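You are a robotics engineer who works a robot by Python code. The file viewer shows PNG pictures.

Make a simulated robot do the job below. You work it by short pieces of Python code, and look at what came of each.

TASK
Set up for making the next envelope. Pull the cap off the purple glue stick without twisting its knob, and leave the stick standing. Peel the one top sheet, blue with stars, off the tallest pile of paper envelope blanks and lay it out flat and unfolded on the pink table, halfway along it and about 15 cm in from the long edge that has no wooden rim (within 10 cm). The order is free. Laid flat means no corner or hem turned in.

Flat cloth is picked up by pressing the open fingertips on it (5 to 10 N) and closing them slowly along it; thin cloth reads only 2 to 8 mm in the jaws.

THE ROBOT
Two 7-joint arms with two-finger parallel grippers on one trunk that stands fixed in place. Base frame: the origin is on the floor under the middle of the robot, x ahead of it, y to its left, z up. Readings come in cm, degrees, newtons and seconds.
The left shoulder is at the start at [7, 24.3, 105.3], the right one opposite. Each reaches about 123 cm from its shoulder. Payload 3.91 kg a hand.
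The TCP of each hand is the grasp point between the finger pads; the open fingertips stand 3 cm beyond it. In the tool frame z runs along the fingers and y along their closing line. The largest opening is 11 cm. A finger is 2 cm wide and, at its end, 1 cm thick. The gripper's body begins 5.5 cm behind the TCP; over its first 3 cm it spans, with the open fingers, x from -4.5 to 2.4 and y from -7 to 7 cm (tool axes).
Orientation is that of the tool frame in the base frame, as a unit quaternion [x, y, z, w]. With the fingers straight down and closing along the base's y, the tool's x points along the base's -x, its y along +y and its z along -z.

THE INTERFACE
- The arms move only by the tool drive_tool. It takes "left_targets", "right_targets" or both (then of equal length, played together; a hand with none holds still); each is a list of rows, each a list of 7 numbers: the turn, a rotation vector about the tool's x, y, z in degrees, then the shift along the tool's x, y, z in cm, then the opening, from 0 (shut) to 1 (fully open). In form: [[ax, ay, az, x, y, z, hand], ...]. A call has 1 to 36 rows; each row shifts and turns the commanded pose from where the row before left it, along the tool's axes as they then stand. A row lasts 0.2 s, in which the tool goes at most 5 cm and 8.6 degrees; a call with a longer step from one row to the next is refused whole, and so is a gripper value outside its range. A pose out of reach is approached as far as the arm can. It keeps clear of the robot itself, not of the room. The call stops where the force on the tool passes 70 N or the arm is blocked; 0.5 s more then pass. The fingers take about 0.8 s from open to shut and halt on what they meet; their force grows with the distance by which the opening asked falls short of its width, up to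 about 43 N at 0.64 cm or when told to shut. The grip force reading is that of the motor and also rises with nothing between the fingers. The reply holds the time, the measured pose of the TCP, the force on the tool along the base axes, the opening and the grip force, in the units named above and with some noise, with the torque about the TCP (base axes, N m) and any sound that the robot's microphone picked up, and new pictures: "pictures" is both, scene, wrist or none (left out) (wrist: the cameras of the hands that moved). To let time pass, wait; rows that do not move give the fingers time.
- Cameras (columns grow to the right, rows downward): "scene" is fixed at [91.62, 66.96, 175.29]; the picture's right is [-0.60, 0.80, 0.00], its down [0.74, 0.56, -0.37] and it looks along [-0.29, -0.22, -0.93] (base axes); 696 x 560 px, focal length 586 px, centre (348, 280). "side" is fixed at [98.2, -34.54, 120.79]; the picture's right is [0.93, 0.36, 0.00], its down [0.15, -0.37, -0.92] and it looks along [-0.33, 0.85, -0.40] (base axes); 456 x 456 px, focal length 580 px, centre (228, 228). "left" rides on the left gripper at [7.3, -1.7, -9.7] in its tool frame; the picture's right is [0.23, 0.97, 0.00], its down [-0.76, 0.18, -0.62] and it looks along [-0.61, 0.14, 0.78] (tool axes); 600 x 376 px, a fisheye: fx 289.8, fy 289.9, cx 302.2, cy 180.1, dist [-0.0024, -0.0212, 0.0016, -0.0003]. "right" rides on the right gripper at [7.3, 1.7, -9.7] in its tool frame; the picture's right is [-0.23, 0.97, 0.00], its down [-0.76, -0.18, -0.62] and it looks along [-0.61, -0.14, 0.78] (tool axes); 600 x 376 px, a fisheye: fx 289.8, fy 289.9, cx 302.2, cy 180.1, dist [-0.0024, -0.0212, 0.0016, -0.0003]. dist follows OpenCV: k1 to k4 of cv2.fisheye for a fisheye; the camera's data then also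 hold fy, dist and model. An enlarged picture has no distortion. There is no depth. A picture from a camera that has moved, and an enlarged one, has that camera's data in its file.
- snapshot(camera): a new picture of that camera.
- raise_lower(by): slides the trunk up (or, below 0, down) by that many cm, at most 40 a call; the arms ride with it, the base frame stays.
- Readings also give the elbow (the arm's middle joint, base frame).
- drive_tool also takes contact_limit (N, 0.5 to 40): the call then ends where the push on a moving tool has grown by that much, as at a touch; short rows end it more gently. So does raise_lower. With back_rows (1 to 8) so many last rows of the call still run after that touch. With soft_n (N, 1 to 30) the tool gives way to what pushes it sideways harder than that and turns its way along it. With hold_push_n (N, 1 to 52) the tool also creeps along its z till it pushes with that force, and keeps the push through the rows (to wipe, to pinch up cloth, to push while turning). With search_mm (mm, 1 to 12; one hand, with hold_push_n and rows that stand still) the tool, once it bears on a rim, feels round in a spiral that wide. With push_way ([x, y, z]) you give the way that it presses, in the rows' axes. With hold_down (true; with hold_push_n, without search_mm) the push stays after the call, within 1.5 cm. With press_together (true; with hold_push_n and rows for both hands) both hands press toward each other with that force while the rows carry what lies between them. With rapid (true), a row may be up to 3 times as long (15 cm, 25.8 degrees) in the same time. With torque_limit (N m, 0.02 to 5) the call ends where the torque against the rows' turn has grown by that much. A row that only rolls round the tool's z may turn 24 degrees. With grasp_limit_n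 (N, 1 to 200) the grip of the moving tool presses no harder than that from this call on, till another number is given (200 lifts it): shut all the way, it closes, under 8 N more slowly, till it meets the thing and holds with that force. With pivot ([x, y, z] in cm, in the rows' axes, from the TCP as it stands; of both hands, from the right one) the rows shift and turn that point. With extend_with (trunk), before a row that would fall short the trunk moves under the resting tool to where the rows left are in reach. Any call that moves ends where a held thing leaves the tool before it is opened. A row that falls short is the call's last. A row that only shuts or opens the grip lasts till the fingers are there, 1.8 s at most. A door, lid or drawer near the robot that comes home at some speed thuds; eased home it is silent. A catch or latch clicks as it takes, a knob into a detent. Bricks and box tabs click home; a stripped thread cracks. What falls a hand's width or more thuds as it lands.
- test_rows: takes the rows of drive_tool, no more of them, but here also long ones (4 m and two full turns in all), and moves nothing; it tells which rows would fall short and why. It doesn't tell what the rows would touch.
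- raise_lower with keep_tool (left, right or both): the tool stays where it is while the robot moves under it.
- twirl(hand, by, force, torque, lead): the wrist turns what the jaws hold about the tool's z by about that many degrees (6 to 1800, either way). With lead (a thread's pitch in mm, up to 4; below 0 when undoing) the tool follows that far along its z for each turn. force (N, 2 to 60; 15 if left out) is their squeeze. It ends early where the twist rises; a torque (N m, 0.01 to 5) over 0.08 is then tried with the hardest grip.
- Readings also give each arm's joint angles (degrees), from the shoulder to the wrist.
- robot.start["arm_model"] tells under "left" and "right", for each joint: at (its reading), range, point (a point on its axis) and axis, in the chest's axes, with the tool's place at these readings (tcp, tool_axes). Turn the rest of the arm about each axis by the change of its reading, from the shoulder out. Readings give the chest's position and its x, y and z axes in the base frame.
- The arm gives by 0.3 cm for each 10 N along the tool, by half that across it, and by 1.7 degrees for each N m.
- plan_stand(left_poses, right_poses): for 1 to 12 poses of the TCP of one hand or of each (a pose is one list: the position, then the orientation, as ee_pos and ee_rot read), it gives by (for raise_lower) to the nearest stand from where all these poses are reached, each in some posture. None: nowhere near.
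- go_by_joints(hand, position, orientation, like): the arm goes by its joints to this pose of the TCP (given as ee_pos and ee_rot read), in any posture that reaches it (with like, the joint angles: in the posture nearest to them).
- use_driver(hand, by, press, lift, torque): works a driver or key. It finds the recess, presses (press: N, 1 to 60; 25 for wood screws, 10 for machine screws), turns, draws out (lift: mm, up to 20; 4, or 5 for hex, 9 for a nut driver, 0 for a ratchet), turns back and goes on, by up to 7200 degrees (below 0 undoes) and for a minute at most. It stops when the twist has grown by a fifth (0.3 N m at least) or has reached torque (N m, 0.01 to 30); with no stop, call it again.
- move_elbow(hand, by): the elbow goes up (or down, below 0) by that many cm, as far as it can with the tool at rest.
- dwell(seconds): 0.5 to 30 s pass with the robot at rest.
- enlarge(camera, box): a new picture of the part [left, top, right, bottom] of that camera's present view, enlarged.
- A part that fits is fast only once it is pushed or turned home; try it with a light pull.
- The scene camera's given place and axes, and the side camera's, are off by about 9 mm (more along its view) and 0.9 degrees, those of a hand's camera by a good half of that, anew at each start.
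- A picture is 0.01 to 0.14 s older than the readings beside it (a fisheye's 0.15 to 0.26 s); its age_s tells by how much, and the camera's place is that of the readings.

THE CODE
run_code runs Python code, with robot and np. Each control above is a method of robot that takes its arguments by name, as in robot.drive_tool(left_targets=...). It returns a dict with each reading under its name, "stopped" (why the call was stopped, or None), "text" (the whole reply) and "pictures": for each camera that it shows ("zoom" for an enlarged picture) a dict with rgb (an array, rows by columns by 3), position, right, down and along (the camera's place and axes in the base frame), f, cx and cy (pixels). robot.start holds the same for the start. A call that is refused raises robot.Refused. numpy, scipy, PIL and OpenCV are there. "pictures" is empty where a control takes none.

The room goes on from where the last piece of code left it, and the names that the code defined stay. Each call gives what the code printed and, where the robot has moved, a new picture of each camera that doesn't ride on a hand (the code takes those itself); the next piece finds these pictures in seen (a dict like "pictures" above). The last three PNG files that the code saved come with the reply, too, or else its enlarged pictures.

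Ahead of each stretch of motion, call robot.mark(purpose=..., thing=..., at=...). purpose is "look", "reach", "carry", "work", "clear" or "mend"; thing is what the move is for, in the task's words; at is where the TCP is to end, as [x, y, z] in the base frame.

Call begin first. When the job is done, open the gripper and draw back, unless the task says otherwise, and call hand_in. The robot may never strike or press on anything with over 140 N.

Request:
begin()

```text
The code runs in /workdir/runs/start0.
time: 0.0
left_ee_pos: [60.31, 65.59, 106.68]
left_ee_rot: [0.0, 1.0, 0.0, 0.0]
left_ft_force: [0.4, -0.3, 0.2]
left_wrist_torque: [-0.02, 0.0, -0.01]
left_width: 11.01
left_grip_force: 0.0
left_joint angles: [69.3, 83.5, -43.6, 104.5, 94.1, -115.3, 20.9]
left_elbow: [16.09, 77.86, 104.76]
right_ee_pos: [63.48, 9.36, 99.82]
right_ee_rot: [0.0, 1.0, -0.001, -0.001]
right_ft_force: [0.4, 0.1, 1.4]
right_wrist_torque: [0.04, 0.01, 0.0]
right_width: 11.01
right_grip_force: 0.0
right_joint angles: [88.2, 19.5, -72.3, 109.6, -86.2, 106.5, -89.7]
right_elbow: [59.27, -38.92, 104.92]
trunk travel left (down, up): [-49.8, 44.2]
chest position: [0.74, 0.61, 105.33]
chest axes: [[1.0, 0.0004, -0.0083], [-0.0004, 1.0, -0.0044], [0.0083, 0.0044, 1.0]]
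at 0 s; pictures: scene, side
```

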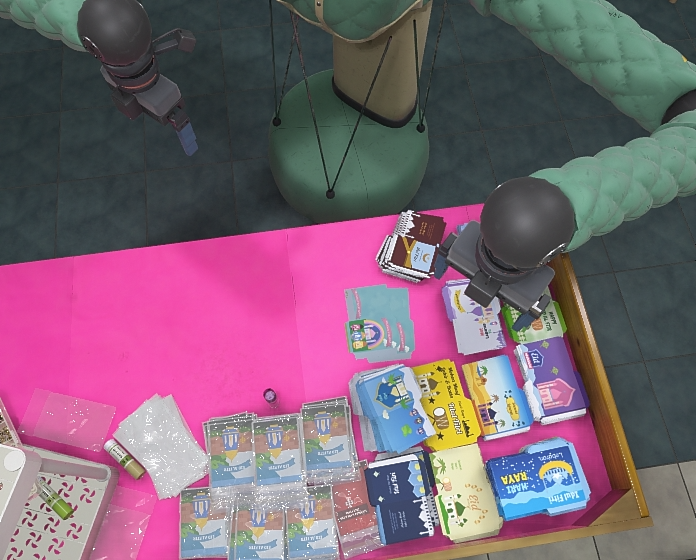

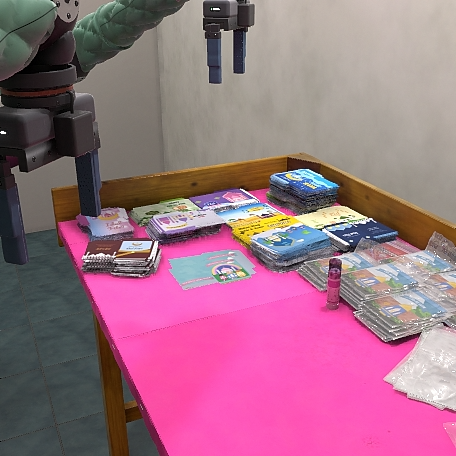

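```python
import numpy as np, cv2
from PIL import Image
print(robot.start.keys())
print(robot.start['text'])
print(robot.start['arm_model'])
P0=robot.start['pictures']
for k,v in P0.items(): print(k,{a:b for a,b in v.items() if a!='rgb'})
a=robot.enlarge(camera='side',box=[230,140,410,320])
b=robot.enlarge(camera='scene',box=[440,380,620,560])
c=robot.enlarge(camera='side',box=[300,245,376,321])
```

```text
dict_keys(['stopped', 'text', 'time', 'left_ee_pos', 'left_ee_rot', 'left_ft_force', 'left_wrist_torque', 'left_width', 'left_grip_force', 'left_joint angles', 'left_elbow', 'right_ee_pos', 'right_ee_rot', 'right_ft_force', 'right_wrist_torque', 'right_width', 'right_grip_force', 'right_joint angles', 'right_elbow', 'trunk travel left (down, up)', 'chest position', 'chest axes', 'pictures', 'arm_model'])
time: 0.0
left_ee_pos: [60.31, 65.59, 106.68]
left_ee_rot: [0.0, 1.0, 0.0, 0.0]
left_ft_force: [0.4, -0.3, 0.2]
left_wrist_torque: [-0.02, 0.0, -0.01]
left_width: 11.01
left_grip_force: 0.0
left_joint angles: [69.3, 83.5, -43.6, 104.5, 94.1, -115.3, 20.9]
left_elbow: [16.09, 77.86, 104.76]
right_ee_pos: [63.48, 9.36, 99.82]
right_ee_rot: [0.0, 1.0, -0.001, -0.001]
right_ft_force: [0.4, 0.1, 1.4]
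right_wrist_torque: [0.04, 0.01, 0.0]
right_width: 11.01
right_grip_force: 0.0
right_joint angles: [88.2, 19.5, -72.3, 109.6, -86.2, 106.5, -89.7]
right_elbow: [59.27, -38.92, 104.92]
trunk travel left (down, up): [-49.8, 44.2]
chest position: [0.74, 0.61, 105.33]
chest axes: [[1.0, 0.0004, -0.0083], [-0.0004, 1.0, -0.0044], [0.0083, 0.0044, 1.0]]
{'left': {'at': [69.3, 83.52, -43.61, 104.47, 94.06, -115.26, 20.89], 'range': [[-66.0, 170.0], [-23.0, 147.0], [-147.0, 147.0], [2.0, 144.0], [-164.0, 164.0], [-115.0, 115.0], [-172.0, 172.0]], 'point': [[6.13, 15.12, 0.19], [6.13, 23.78, 0.23], [7.85, 39.91, -0.33], [15.17, 77.23, 0.0], [29.78, 75.53, 7.26], [58.24, 64.47, 22.1], [58.32, 64.52, 16.6]], 'axis': [[0.0, -1.0, -0.0044], [0.3457, -0.0041, 0.9384], [-0.1059, -0.9938, 0.0346], [0.4367, -0.0778, -0.8962], [-0.8385, 0.3256, -0.4369], [-0.3559, -0.9344, -0.0134], [-0.0152, -0.0085, 0.9998]], 'slides': [False, False, False, False, False, False, False], 'tcp': [58.53, 64.64, 3.1], 'tool_axes': [[-0.9999, -0.0006, -0.0152], [-0.0007, 1.0, 0.0085], [0.0152, 0.0085, -0.9998]]}, 'right': {'at': [88.2, 19.49, -72.26, 109.6, -86.19, 106.53, -89.68], 'range': [[-66.0, 170.0], [-23.0, 147.0], [-147.0, 147.0], [2.0, 144.0], [-164.0, 164.0], [-115.0, 115.0], [-172.0, 172.0]], 'point': [[6.13, -16.05, 0.05], [6.13, -24.72, 0.02], [21.42, -30.13, -0.36], [58.3, -39.43, -0.13], [61.84, -24.2, 4.82], [61.5, 8.27, 14.72], [61.58, 8.31, 9.22]], 'axis': [[0.0, -1.0, -0.0044], [-0.0232, 0.0044, -0.9997], [0.9424, -0.3336, -0.0234], [-0.0795, -0.2914, 0.9533], [-0.0102, 0.9565, 0.2916], [-0.9999, -0.0059, -0.0156], [0.0155, 0.0075, -0.9999]], 'slides': [False, False, False, False, False, False, False], 'tcp': [61.79, 8.41, -4.28], 'tool_axes': [[-0.9999, -0.0002, -0.0155], [-0.0003, 1.0, 0.0075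], [0.0155, 0.0075, -0.9999]]}}
scene {'position': array([ 91.62,  66.96, 175.29]), 'right': array([-0.6015,  0.7989,  0.    ]), 'down': array([ 0.7434,  0.5598, -0.3661]), 'along': array([-0.2924, -0.2202, -0.9306]), 'f': 586.4, 'cx': 348.0, 'cy': 280.0, 'age_s': 0.107}
right {'position': array([ 56.23,  11.06, 109.56]), 'right': array([ 0.2266,  0.974 , -0.0017]), 'down': array([ 0.7622, -0.1762,  0.6229]), 'along': array([ 0.6064, -0.1424, -0.7824]), 'f': 289.8, 'cx': 302.2, 'cy': 180.1, 'fy': 289.9, 'dist': array([-0.0024, -0.0212,  0.0016, -0.0003]), 'model': 'fisheye', 'age_s': 0.188}
left {'position': array([ 53.19,  64.  , 116.47]), 'right': array([-2.280e-01,  9.736e-01, -1.000e-04]), 'down': array([0.7622, 0.1786, 0.6222]), 'along': array([ 0.6059,  0.1417, -0.7829]), 'f': 289.8, 'cx': 302.2, 'cy': 180.1, 'fy': 289.9, 'dist': array([-0.0024, -0.0212,  0.0016, -0.0003]), 'model': 'fisheye', 'age_s': 0.245}
side {'position': array([ 98.2 , -34.54, 120.79]), 'right': array([0.9314, 0.3641, 0.    ]), 'down': array([ 0.1464, -0.3745, -0.9156]), 'along': array([-0.3334,  0.8527, -0.4021]), 'f': 579.8, 'cx': 228.0, 'cy': 228.0, 'age_s': 0.085}
at 0 s; pictures: 002_zoom.png, 003_zoom.png, 004_zoom.png
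```

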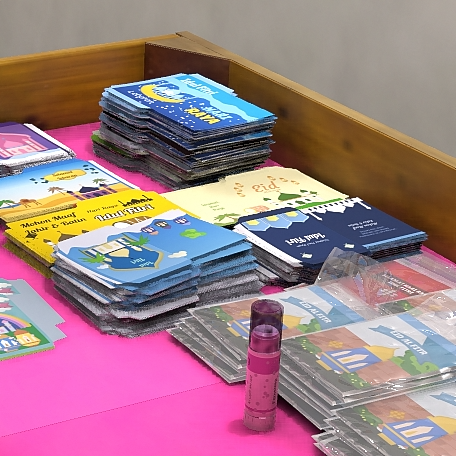

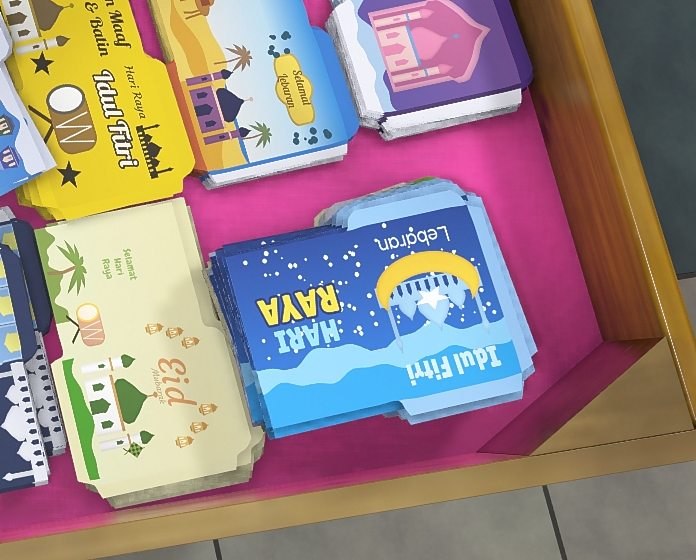

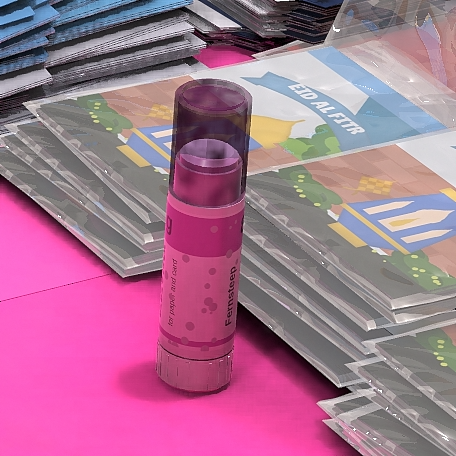

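```python
def save(p,name,scale=1):
    im=Image.fromarray(p['rgb'])
    if scale!=1: im=im.resize((int(im.width*scale),int(im.height*scale)),Image.LANCZOS)
    im.save(name)
print({k:v for k,v in c['pictures']['zoom'].items() if k!='rgb'})
save(P0['left'],'l.png',2);save(P0['right'],'r.png',2);save(P0['scene'],'s.png',2)
```

```text
{'position': array([ 98.2 , -34.54, 120.79]), 'right': array([0.9314, 0.3641, 0.    ]), 'down': array([ 0.1464, -0.3745, -0.9156]), 'along': array([-0.3334,  0.8527, -0.4021]), 'f': 3478.6, 'cx': -432.0, 'cy': -102.0, 'age_s': 0.085}
at 0 s; pictures: l.png, r.png, s.png
```

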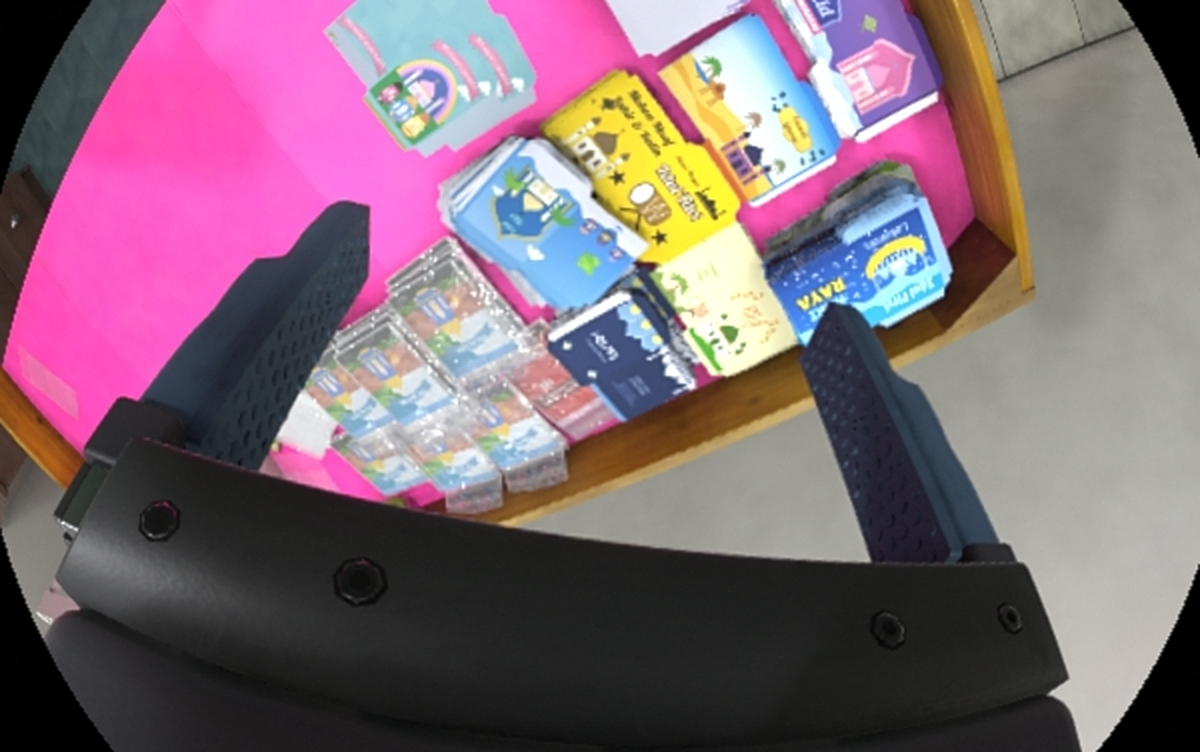

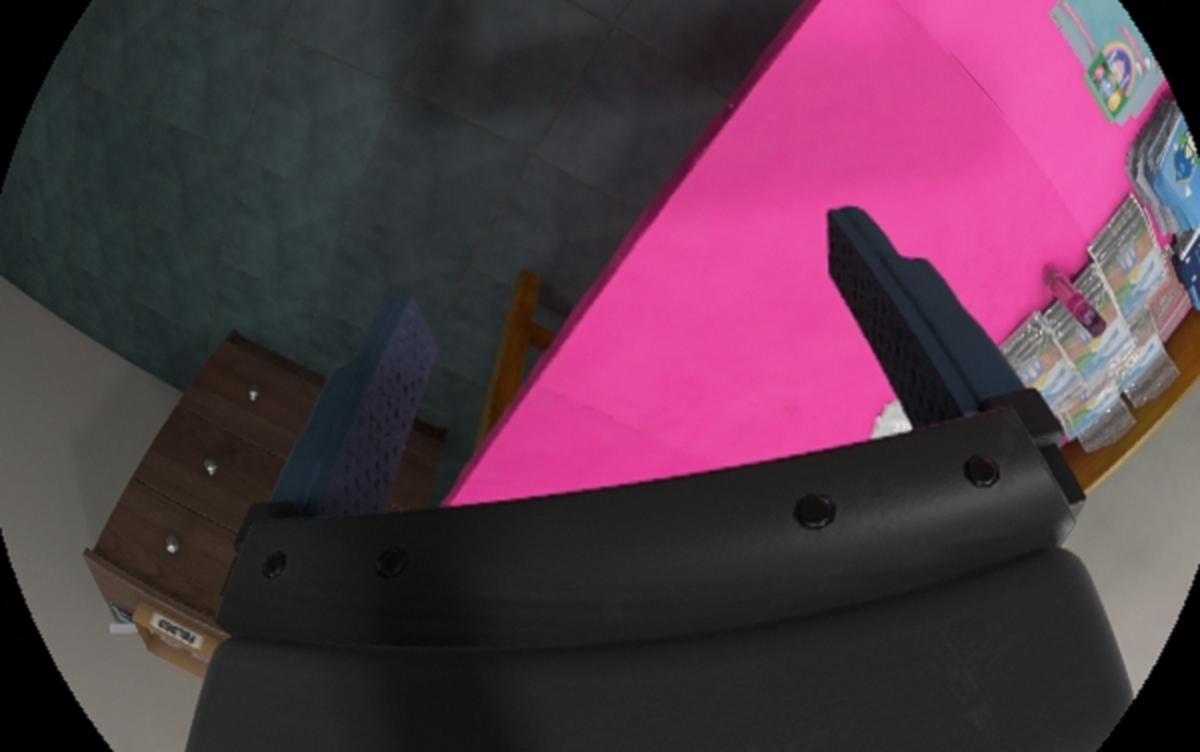

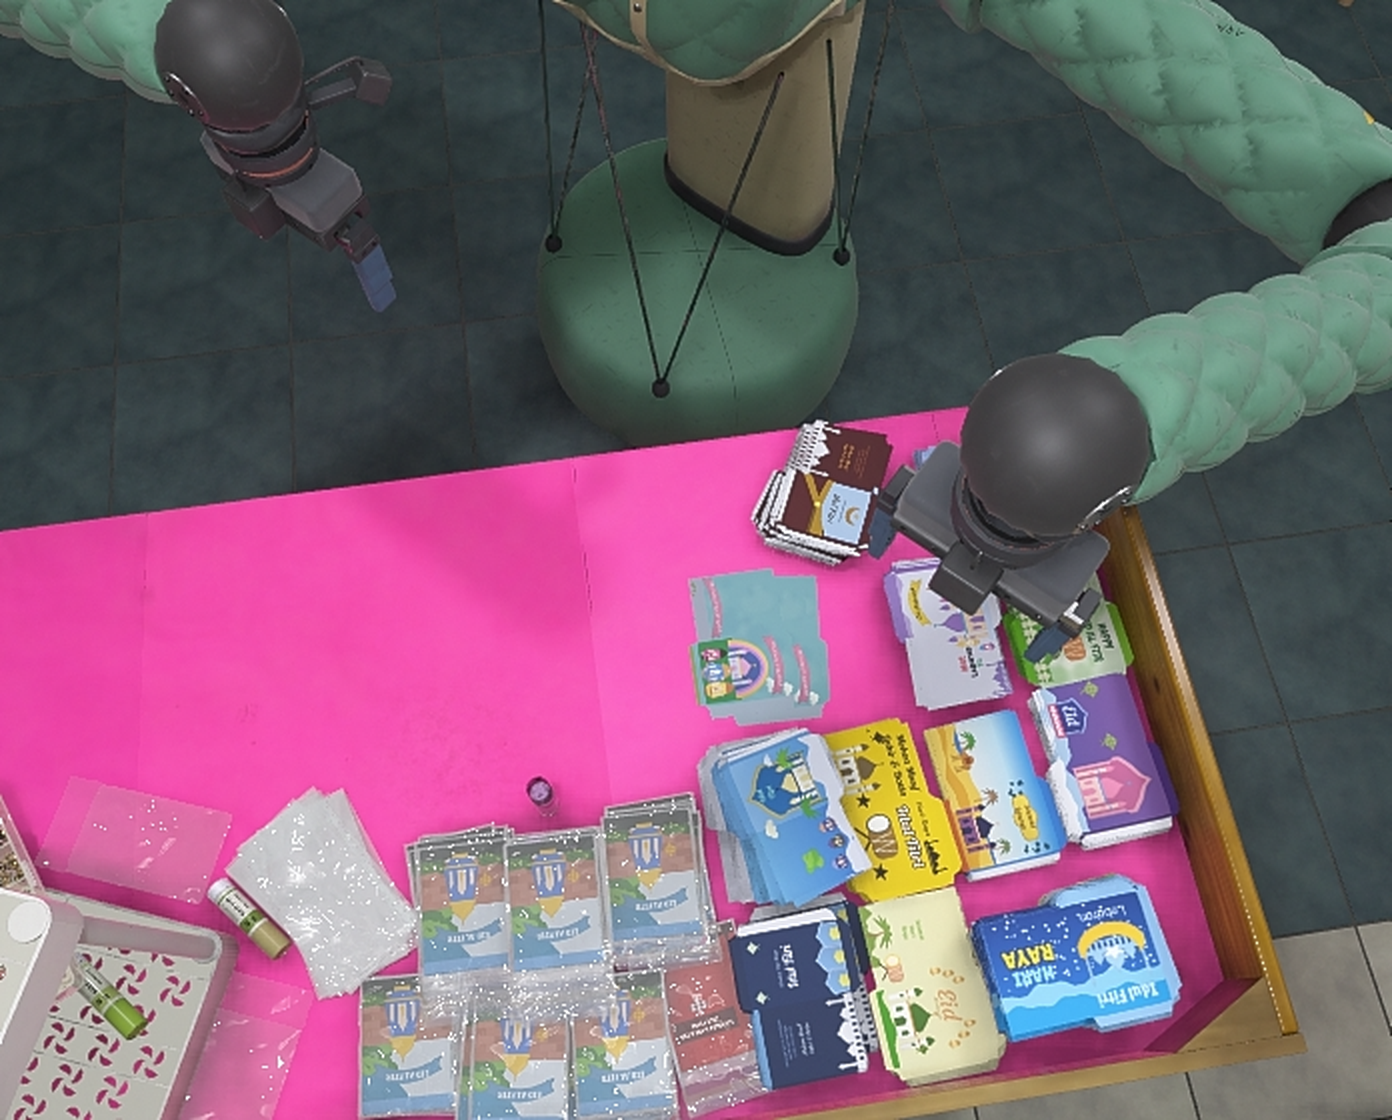

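```python
from scipy.spatial.transform import Rotation as R
from scipy.optimize import least_squares
np.set_printoptions(precision=2,suppress=True,linewidth=150)
def ray(p,u,v):
    if p.get('model')=='fisheye':
        x=(u-p['cx'])/p['f']; y=(v-p['cy'])/p['fy']; td=np.hypot(x,y); k=p['dist']; t=td
        for _ in range(30):
            g=t*(1+k[0]*t**2+k[1]*t**4+k[2]*t**6+k[3]*t**8)-td
            dg=1+3*k[0]*t**2+5*k[1]*t**4+7*k[2]*t**6+9*k[3]*t**8
            t-=g/dg
        d=np.array([np.sin(t)*x/max(td,1e-9),np.sin(t)*y/max(td,1e-9),np.cos(t)])
    else:
        d=np.array([(u-p['cx'])/p['f'],(v-p['cy'])/p['f'],1.])
    w=d[0]*p['right']+d[1]*p['down']+d[2]*p['along']
    return np.array(p['position'],float),w/np.linalg.norm(w)
def proj(p,X):
    d=np.array(X,float)-p['position']; x,y,z=d@p['right'],d@p['down'],d@p['along']
    if p.get('model')=='fisheye':
        r=np.hypot(x,y); t=np.arctan2(r,z);k=p['dist']; td=t*(1+k[0]*t**2+k[1]*t**4+k[2]*t**6+k[3]*t**8)
        return np.array([p['cx']+p['f']*td*x/r,p['cy']+p['fy']*td*y/r]).T
    return np.array([p['cx']+p['f']*x/z,p['cy']+p['f']*y/z]).T
def onz(p,u,v,z):
    o,d=ray(p,u,v); return o+d*(z-o[2])/d[2]
def tri(*rs):
    A=np.zeros((3,3));b=np.zeros(3)
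    for o,d in rs:
        M=np.eye(3)-np.outer(d,d);A+=M;b+=M@o
    X=np.linalg.solve(A,b)
    return X,np.array([np.linalg.norm(np.cross(X-o,d)) for o,d in rs])
S,D,L0,R0=P0['scene'],P0['side'],P0['left'],P0['right']
Za,Zb,Zc=[x['pictures']['zoom'] for x in (a,b,c)]
def zoom(cam,box):
    return robot.enlarge(camera=cam,box=box)['pictures']['zoom']
print('cap top',tri(ray(Zc,213,93),ray(S,269.5,395)))
print('rim corner',tri(ray(S,652,524),ray(Za,185,32),ray(L0,517,146)))
z1=zoom('scene',[220,355,336,448])
z2=zoom('side',[262,148,346,232])
z3=zoom('left',[0,150,90,260])
```

```text
cap top (array([84.92, 46.25, 80.04]), array([0.42, 0.42]))
rim corner (array([ 64.76, 105.25,  79.66]), array([0.92, 0.89, 1.16]))
at 0 s; pictures: 005_zoom.png, 006_zoom.png, 007_zoom.png
```

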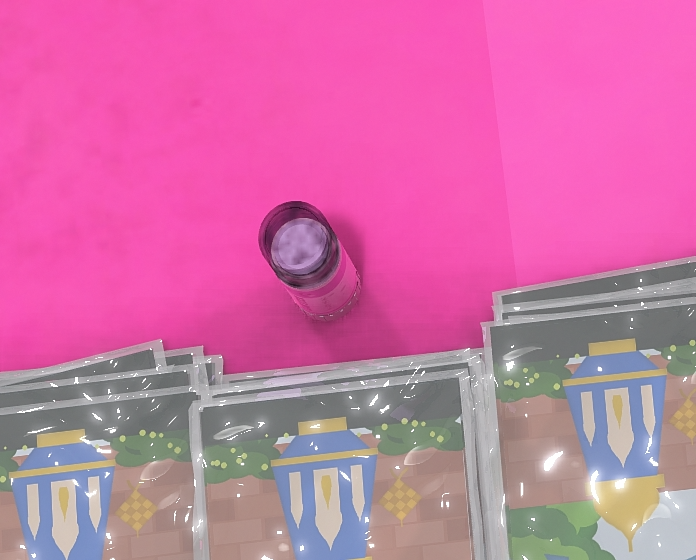

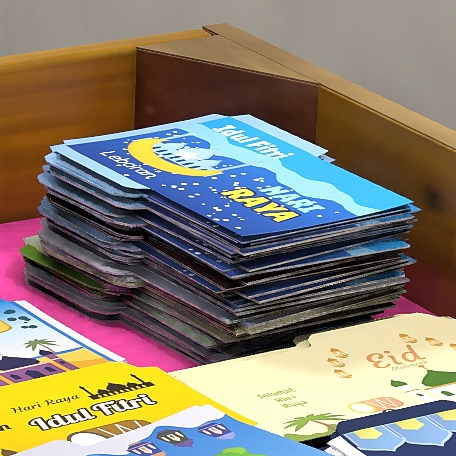

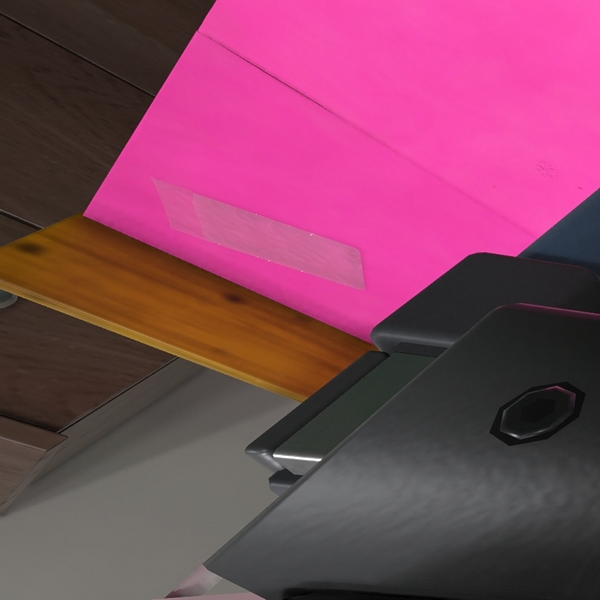

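```python
print('cap top',tri(ray(Zc,213,95),ray(z1,296,239)))
print('base',tri(ray(Zc,194,375),ray(z1,327,286)))
for zt in (70,71,72,73):
    print(zt,'far corner',onz(z3,83,214,zt),'edge',onz(S,0,266,zt),onz(S,287,229,zt),onz(S,480,204,zt),'side',onz(D,57,222,zt),onz(D,166,455,zt),onz(D,114,341,zt))
z4=zoom('scene',[476,420,602,535])
z5=zoom('left',[370,70,490,190])
z6=zoom('side',[40,170,180,310])
```

```text
cap top (array([84.92, 46.19, 80.01]), array([0.4, 0.4]))
base (array([84.97, 46.01, 71.76]), array([0.31, 0.31]))
70 far corner [115.47 -34.44  70.  ] edge [ 96.97 -13.87  70.  ] [57.12 25.72 70.  ] [29.13 53.5  70.  ] side [19.34 62.38 70.  ] [73.11 10.01 70.  ] [55.51 27.41 70.  ]
71 far corner [114.13 -32.32  71.  ] edge [ 96.92 -13.1   71.  ] [57.45 26.12 71.  ] [29.72 53.63 71.  ] side [20.89 60.47 71.  ] [73.61  9.13 71.  ] [56.35 26.19 71.  ]
72 far corner [112.79 -30.2   72.  ] edge [ 96.87 -12.33  72.  ] [57.78 26.51 72.  ] [30.32 53.75 72.  ] side [22.45 58.56 72.  ] [74.1   8.26 72.  ] [57.19 24.97 72.  ]
73 far corner [111.45 -28.08  73.  ] edge [ 96.81 -11.56  73.  ] [58.1 26.9 73. ] [30.91 53.88 73.  ] side [24.   56.65 73.  ] [74.59  7.38 73.  ] [58.03 23.75 73.  ]
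at 0 s; pictures: 008_zoom.png, 009_zoom.png, 010_zoom.png
```

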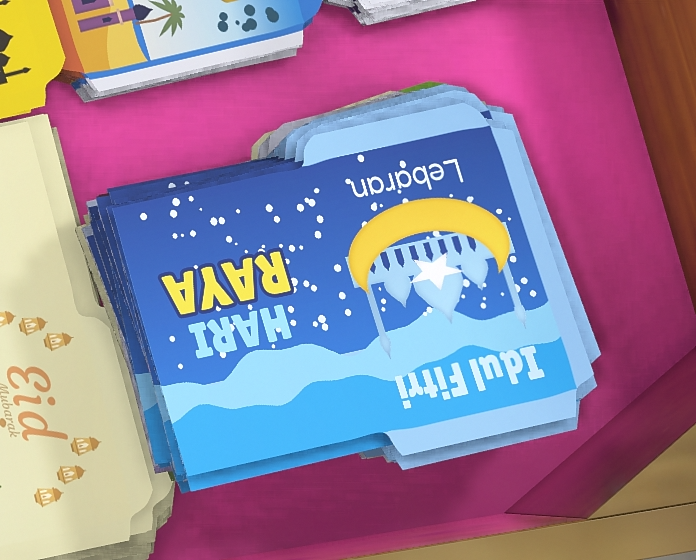

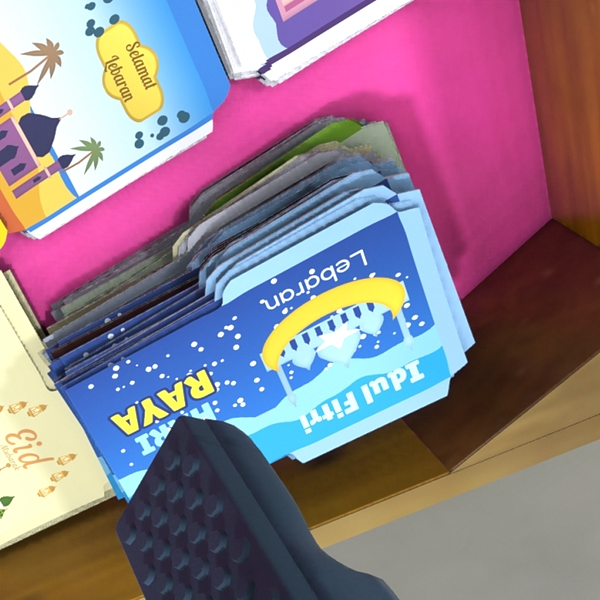

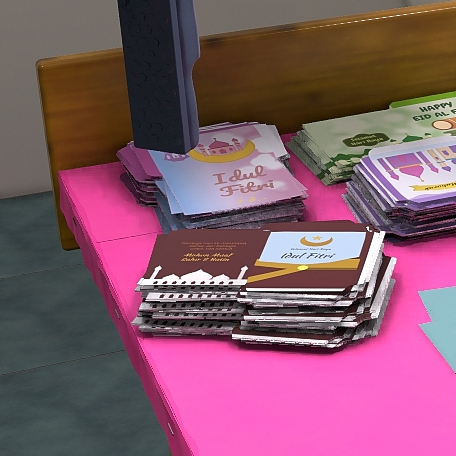

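```python
g1=zoom('scene',[60,0,260,161])
g2=zoom('scene',[420,190,600,335])
g3=zoom('side',[0,40,230,270])
```

```text
at 0 s; pictures: 011_zoom.png, 012_zoom.png, 013_zoom.png
```

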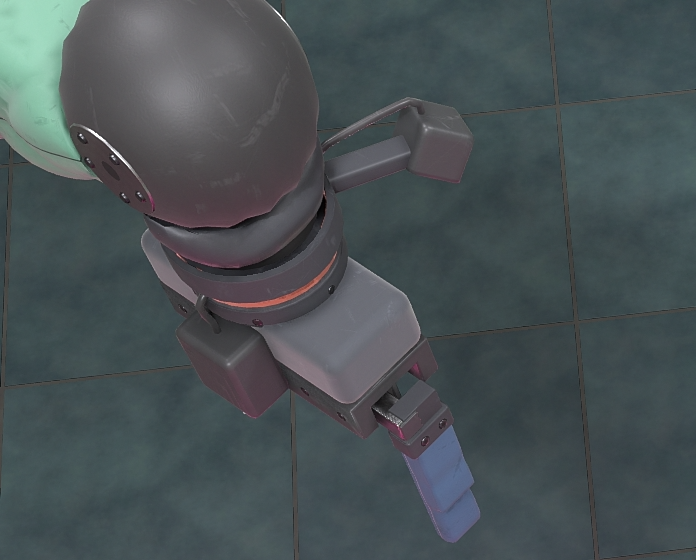

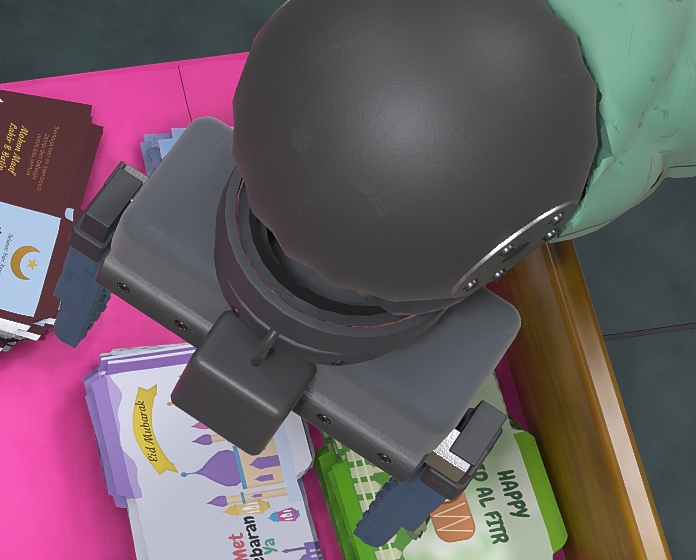

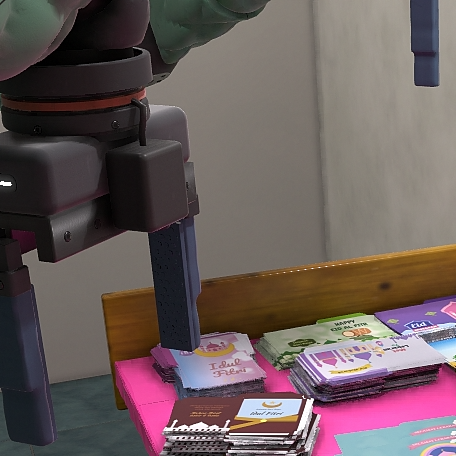

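```python
g4=zoom('side',[185,5,270,90])
g5=zoom('side',[266,160,306,200])
g6=zoom('side',[302,165,342,205])
save(g4,'a.png',2);save(g5,'b.png',2);save(g6,'c.png',2)
```

```text
at 0 s; pictures: a.png, b.png, c.png
```

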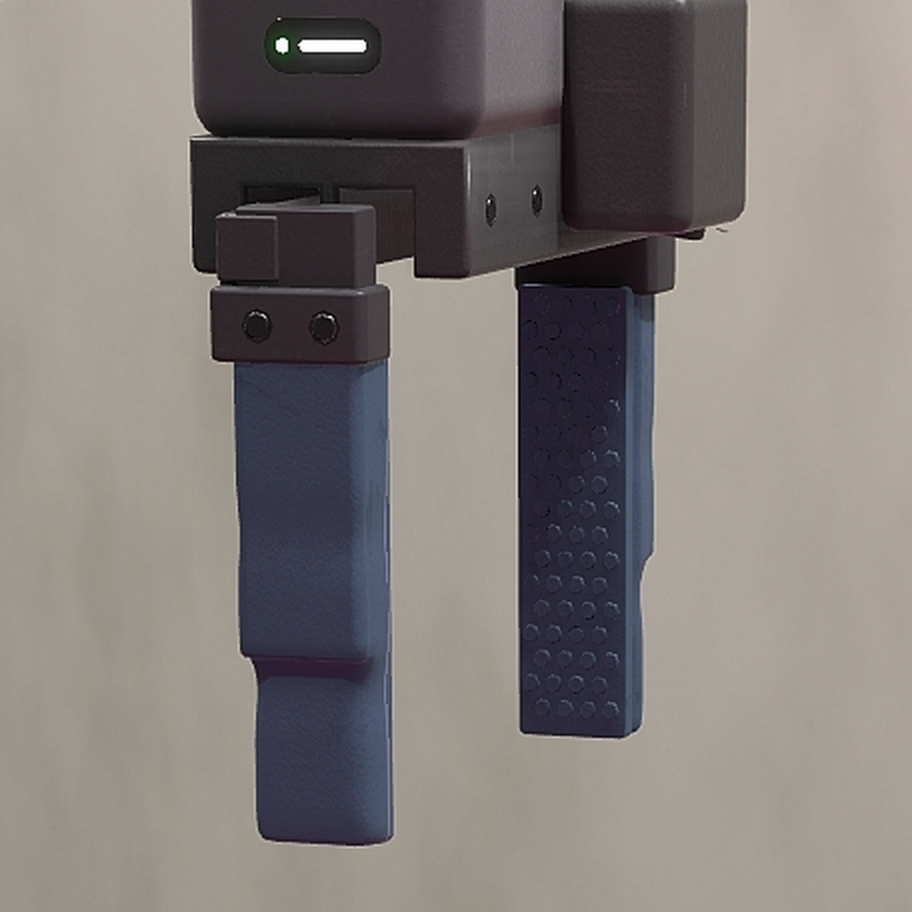

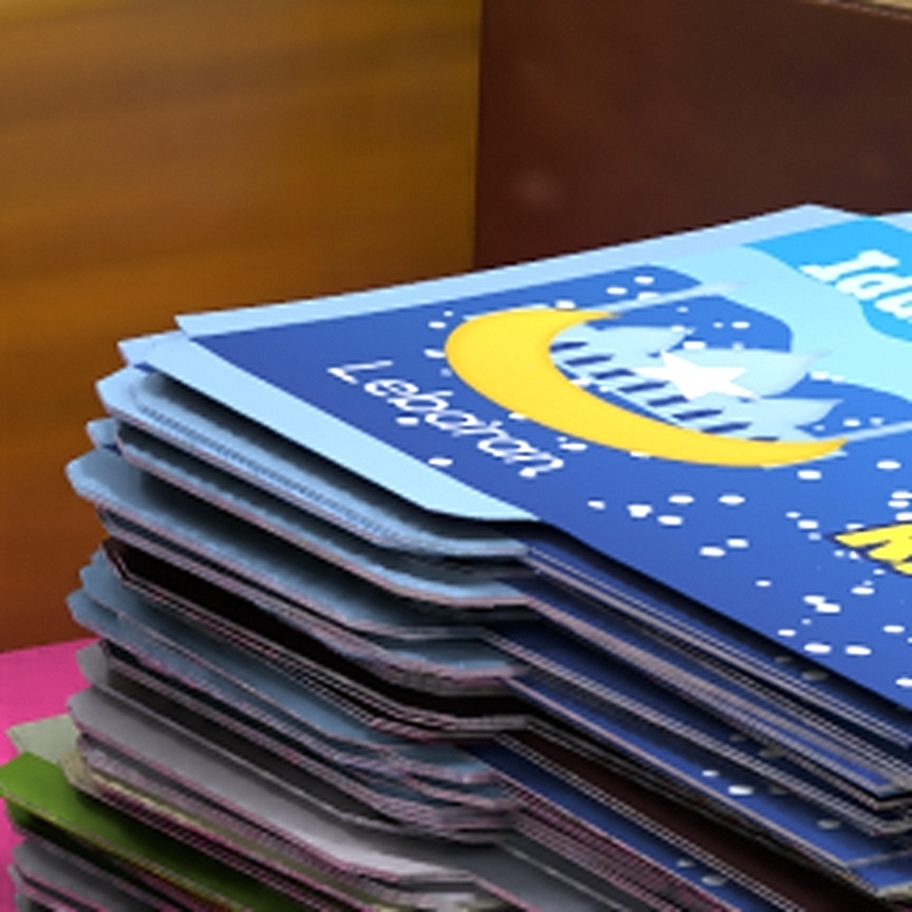

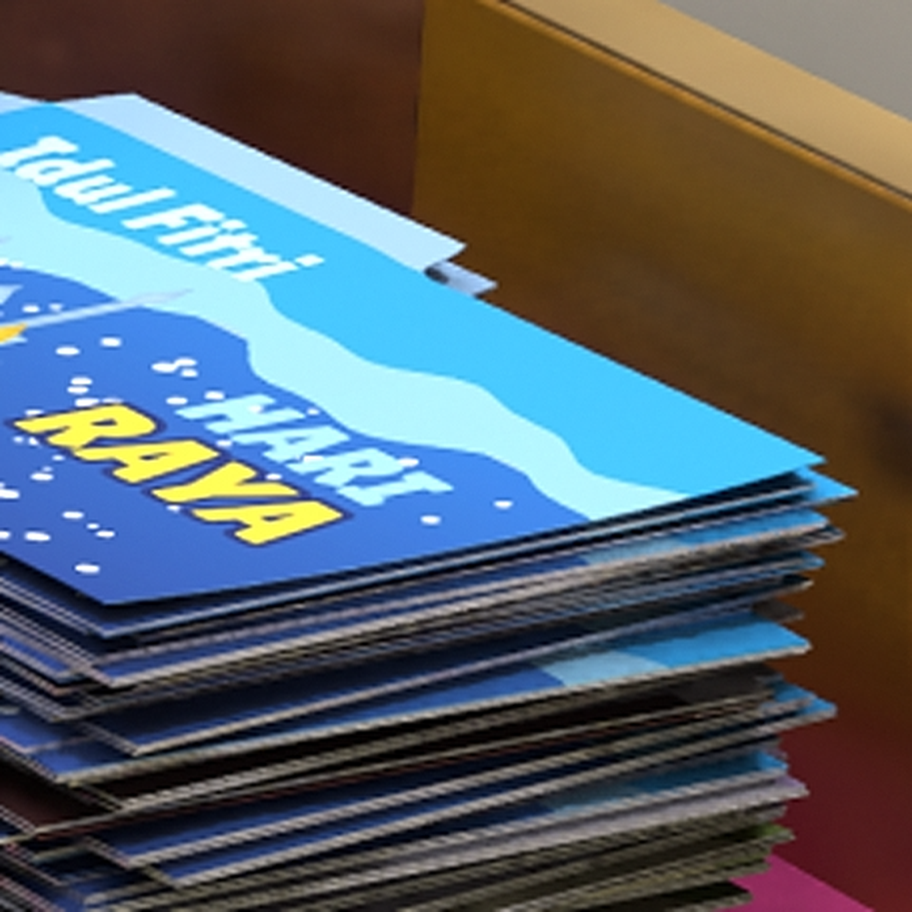

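```python
r1=zoom('right',[505,115,570,180])
r2=zoom('right',[510,0,600,75])
r3=zoom('scene',[325,278,441,371])
```

```text
at 0 s; pictures: 017_zoom.png, 018_zoom.png, 019_zoom.png
```

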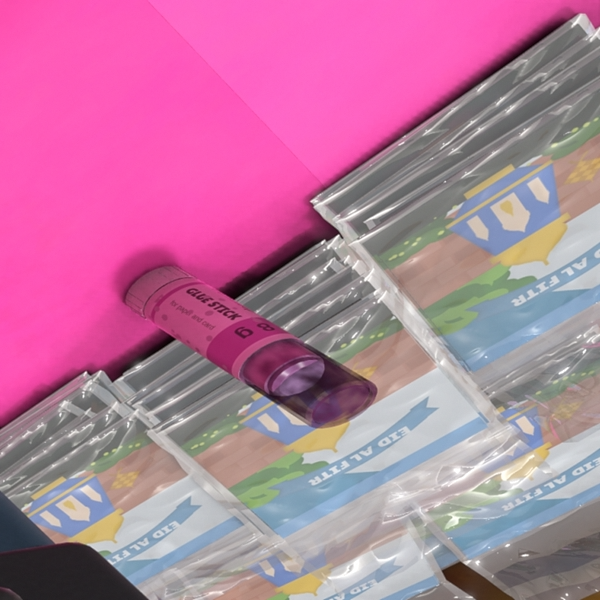

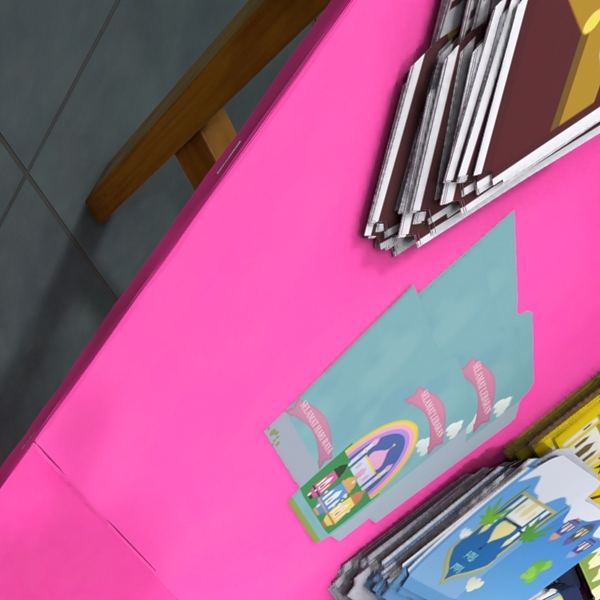

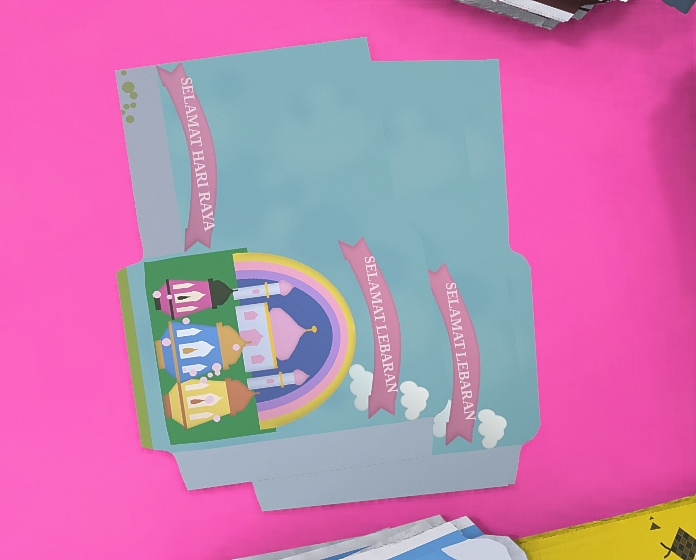

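```python
r4=zoom('side',[162,220,262,320])
r5=zoom('left',[155,0,275,90])
r6=zoom('side',[290,215,456,381])
```

```text
at 0 s; pictures: 020_zoom.png, 021_zoom.png, 022_zoom.png
```

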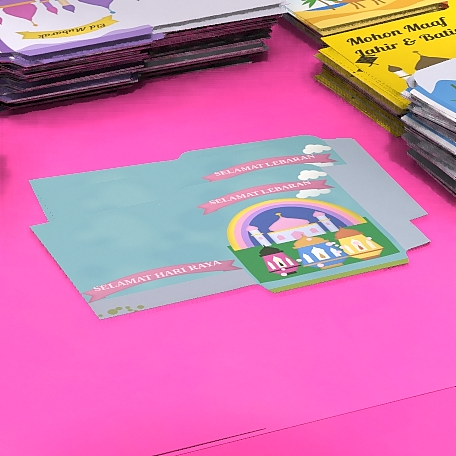

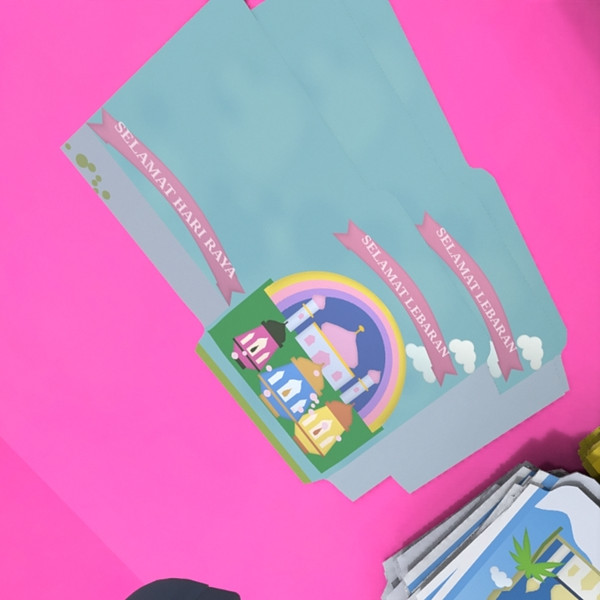

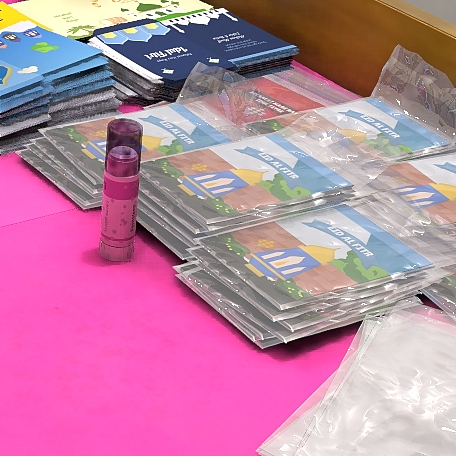

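```python
state=dict(robot.start)
def tag(p,cam,st=None):
    st=st or state
    p['cam']=cam
    p['Rt']=R.from_quat(st[cam+'_ee_rot']).as_matrix() if cam in('left','right') else np.eye(3)
    if cam in('left','right'): p['tcp']=np.array(st[cam+'_ee_pos'],float)
    return p
for p in (S,Zb,z1,z4,g1,g2,r3): tag(p,'scene')
for p in (D,Za,Zc,z2,z6,g3,g4,g5,g6,r4,r6): tag(p,'side')
for p in (L0,z3,z5,r5): tag(p,'left')
for p in (R0,r1,r2): tag(p,'right')
def zoom(cam,box):
    return tag(robot.enlarge(camera=cam,box=[int(round(x)) for x in box])['pictures']['zoom'],cam)
fl1=zoom('left',[140,85,210,155]); fl2=zoom('left',[385,135,455,205])
fr1=zoom('right',[165,130,235,200]); fr2=zoom('right',[395,85,465,155])
Image.fromarray(np.hstack([fl1['rgb'],fl2['rgb']])).save('a.png')
Image.fromarray(np.hstack([fr1['rgb'],fr2['rgb']])).save('b.png')
for p,s in ((fl1,-1),(fl2,1),(fr1,-1),(fr2,1)):
    print([proj(p,p['tcp']+p['Rt']@np.array([x,s*5.5,3])) for x in (1,-1)],p['f'])
```

```text
[array([481.82, 180.73]), array([484.69, 421.28])] 1828.4
[array([162.39, 100.3 ]), array([ 46.66, 315.53])] 2028.4
[array([300.09, 149.2 ]), array([421.21, 371.89])] 2121.3
[array([101.05, 202.99]), array([ 98.68, 440.27])] 1825.9
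at 0 s; pictures: a.png, b.png
```

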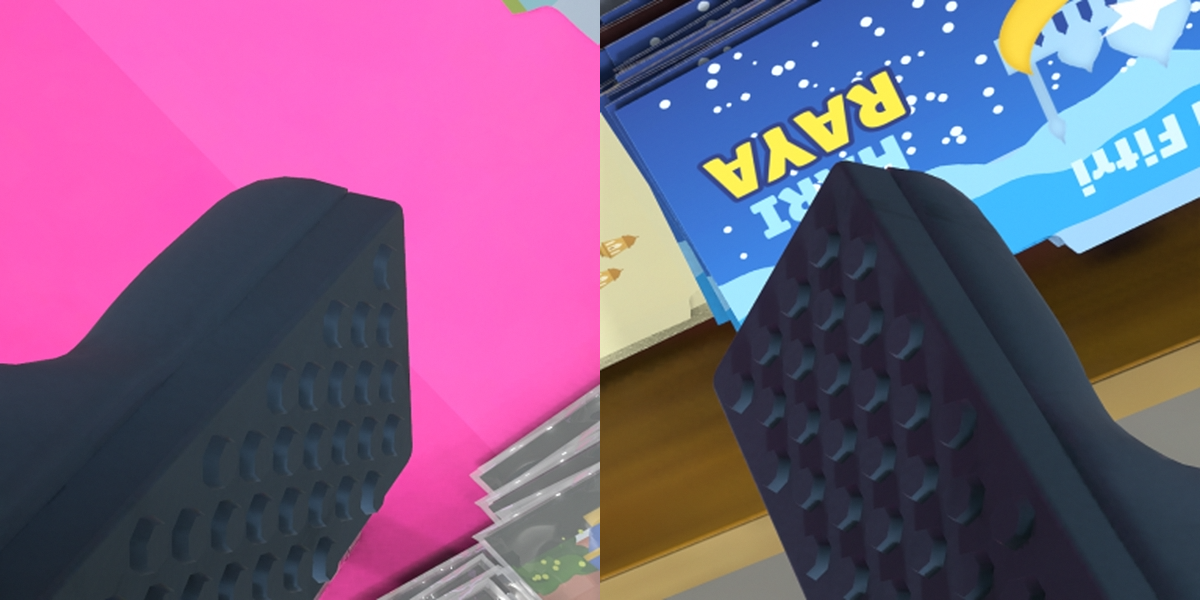

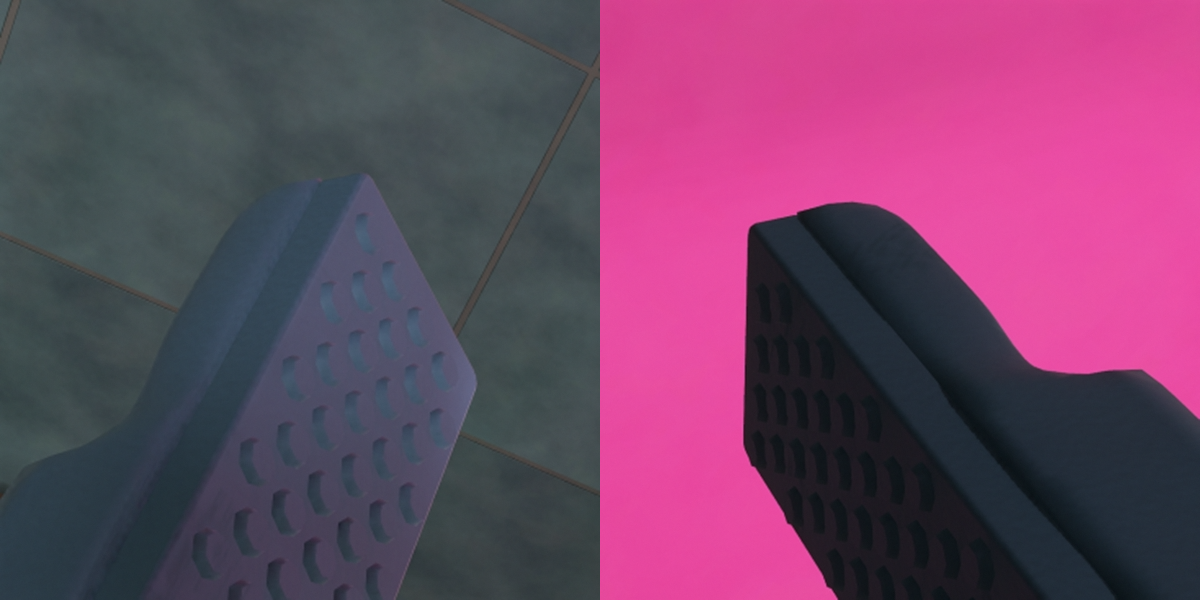

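```python
CAMS=['scene','side','left','right']
corr={c:np.zeros(6) for c in CAMS}
def cor(p,cc=None):
    cc=(cc or corr)[p['cam']]; Rt=p['Rt']
    Q=R.from_rotvec(Rt@np.radians(cc[3:])).as_matrix()
    q=dict(p); q['position']=p['position']+Rt@cc[:3]
    for k in('right','down','along'): q[k]=Q@p[k]
    return q
def tp(p,x): return p['tcp']+p['Rt']@np.array(x,float)
known=[(fl1,(403,202),tp(fl1,[1,-5.5,3]),.05),(fl1,(413,458),tp(fl1,[-1,-5.5,3]),.05),
 (fl2,(240,157),tp(fl1,[1,5.5,3]),.05),(fl2,(110,380),tp(fl1,[-1,5.5,3]),.05),
 (fr1,(369,170),tp(fr1,[1,-5.5,3]),.05),(fr1,(480,384),tp(fr1,[-1,-5.5,3]),.05),
 (fr2,(148,224),tp(fr1,[1,5.5,3]),.05),(fr2,(143,450),tp(fr1,[-1,5.5,3]),.05),
 (g4,(260,367),tp(fl1,[1,5.5,3]),.08),(g4,(313.5,369.5),tp(fl1,[-1,5.5,3]),.08),(g4,(197,421),tp(fl1,[-1,-5.5,3]),.08),
 (g3,(160,347),tp(fr1,[1,5.5,3]),.1),(g3,(194,352),tp(fr1,[-1,5.5,3]),.1),
 (g1,(450,545),tp(fr1,[-1,6.4,3]),.15),(g1,(482,516),tp(fr1,[1,6.4,3]),.15),
 (g2,(75,348),tp(fl1,[-1,-5.5,3]),.08),(g2,(353,535),tp(fl1,[-1,5.5,3]),.08)]
obs={
'star':[(z4,436,270),(z5,338,340),(g5,349,189)],
'A':[(z4,112,208),(z5,66,389),(g6,52.5,302)],
'B':[(z4,187,477),(g6,412.5,230.5)],
'C':[(z4,514,127),(z5,418,207),(g5,88,158.5)],
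'Dd':[(z4,583,376),(z5,467,360),(g5,404,102.5)],
'E':[(z4,399,456),(z5,302,463),(g6,233.5,123)],
't1':[(r3,115,70),(r4,100,319),(r5,60,147),(r2,264,431)],
't2':[(r3,366,37),(r4,30,226),(r2,414,285)],
't3':[(r3,498,59),(r4,29,180),(r2,514,210)],
't4':[(r3,188,490),(r4,431,241),(r5,353,501),(r2,339,541)],
't5':[(r3,263,511),(r4,428,214),(r5,410,493),(r2,376,522)],
't6':[(r3,514,485),(r4,353,138),(r5,568,390)],
'captop':[(Zc,213,95),(z1,296,238),(r1,344,406)],
'base':[(Zc,194,375),(z1,327,286),(r1,155,287)],
}
def ba():
    names=list(obs)
    X0=np.concatenate([corr[c] for c in CAMS]+[tri(*[ray(cor(p),u,v) for p,u,v in obs[n]])[0] for n in names])
    al={'scene':S['along'],'side':D['along'],'left':np.array([-.61,.14,.78]),'right':np.array([-.61,-.14,.78])}
    def f(x):
        cc={c:x[6*i:6*i+6] for i,c in enumerate(CAMS)}; r=[]
        for c in CAMS:
            s=1 if c in('scene','side') else .55
            t=cc[c][:3]; a_=t@al[c]
            r+=list((t-a_*al[c])/(.7*s))+[a_/(1.8*s)]+list(cc[c][3:]/(.7*s))
        for p,uv,X,s in known:
            o,d=ray(cor(p,cc),*uv); r+=list(np.cross(X-o,d)/s)
        for i,n in enumerate(names):
            X=x[24+3*i:27+3*i]
            for p,u,v in obs[n]:
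                o,d=ray(cor(p,cc),u,v); r+=list(np.cross(X-o,d)/.07)
        return np.array(r)
    s=least_squares(f,X0)
    for i,c in enumerate(CAMS): corr[c]=s.x[6*i:6*i+6]; print(c,corr[c])
    cov=np.sqrt(np.diag(np.linalg.inv(s.jac.T@s.jac)))
    pts={n:s.x[24+3*i:27+3*i] for i,n in enumerate(names)}
    for i,n in enumerate(names): print(n,pts[n],'sd',cov[24+3*i:27+3*i],'res',tri(*[ray(cor(p),u,v) for p,u,v in obs[n]])[1])
    print('cost',s.cost,[round(float(np.linalg.norm(np.cross(X-ray(cor(p),*uv)[0],ray(cor(p),*uv)[1]))),2) for p,uv,X,_ in known])
    return pts
pts=ba()
```

```text
scene [-0.06  0.36  1.11  0.01  0.06 -0.29]
side [-0.31  0.85 -0.63  0.21  0.54 -0.69]
left [-0.43  0.19  1.3   0.44  0.18  0.14]
right [ 0.28 -0.27 -0.04  0.22 -0.11  0.22]
star [67.46 90.91 78.12] sd [0.12 0.19 0.14] res [0.07 0.08 0.06]
A [72.07 81.4  78.17] sd [0.11 0.14 0.13] res [0.01 0.01 0.02]
B [77.66 87.62 78.2 ] sd [0.13 0.17 0.15] res [0. 0.]
C [61.98 90.72 78.2 ] sd [0.12 0.19 0.14] res [0.11 0.07 0.05]
Dd [67.26 96.38 78.16] sd [0.13 0.22 0.15] res [0.17 0.12 0.07]
E [73.09 92.69 78.29] sd [0.12 0.19 0.14] res [0.03 0.03 0.02]
t1 [60.51 43.42 72.07] sd [0.11 0.1  0.11] res [0.03 0.02 0.03 0.01]
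t2 [54.9  49.13 72.19] sd [0.12 0.12 0.13] res [0.01 0.04 0.03]
t3 [52.98 52.9  72.1 ] sd [0.12 0.12 0.13] res [0.01 0.01 0.01]
t4 [70.09 53.3  72.13] sd [0.12 0.11 0.12] res [0.   0.02 0.01 0.02]
t5 [69.24 55.51 72.11] sd [0.12 0.11 0.12] res [0.02 0.01 0.02 0.03]
t6 [64.07 61.11 72.11] sd [0.12 0.11 0.13] res [0.01 0.02 0.01]
captop [84.98 46.42 80.28] sd [0.1  0.09 0.12] res [0.03 0.03 0.04]
base [84.97 46.33 72.09] sd [0.13 0.1  0.14] res [0.04 0.03 0.05]
cost 18.77656260853651 [0.03, 0.03, 0.03, 0.03, 0.03, 0.02, 0.02, 0.03, 0.03, 0.02, 0.07, 0.05, 0.08, 0.07, 0.14, 0.09, 0.08]
at 0 s; pictures: none, as the robot has not moved
```

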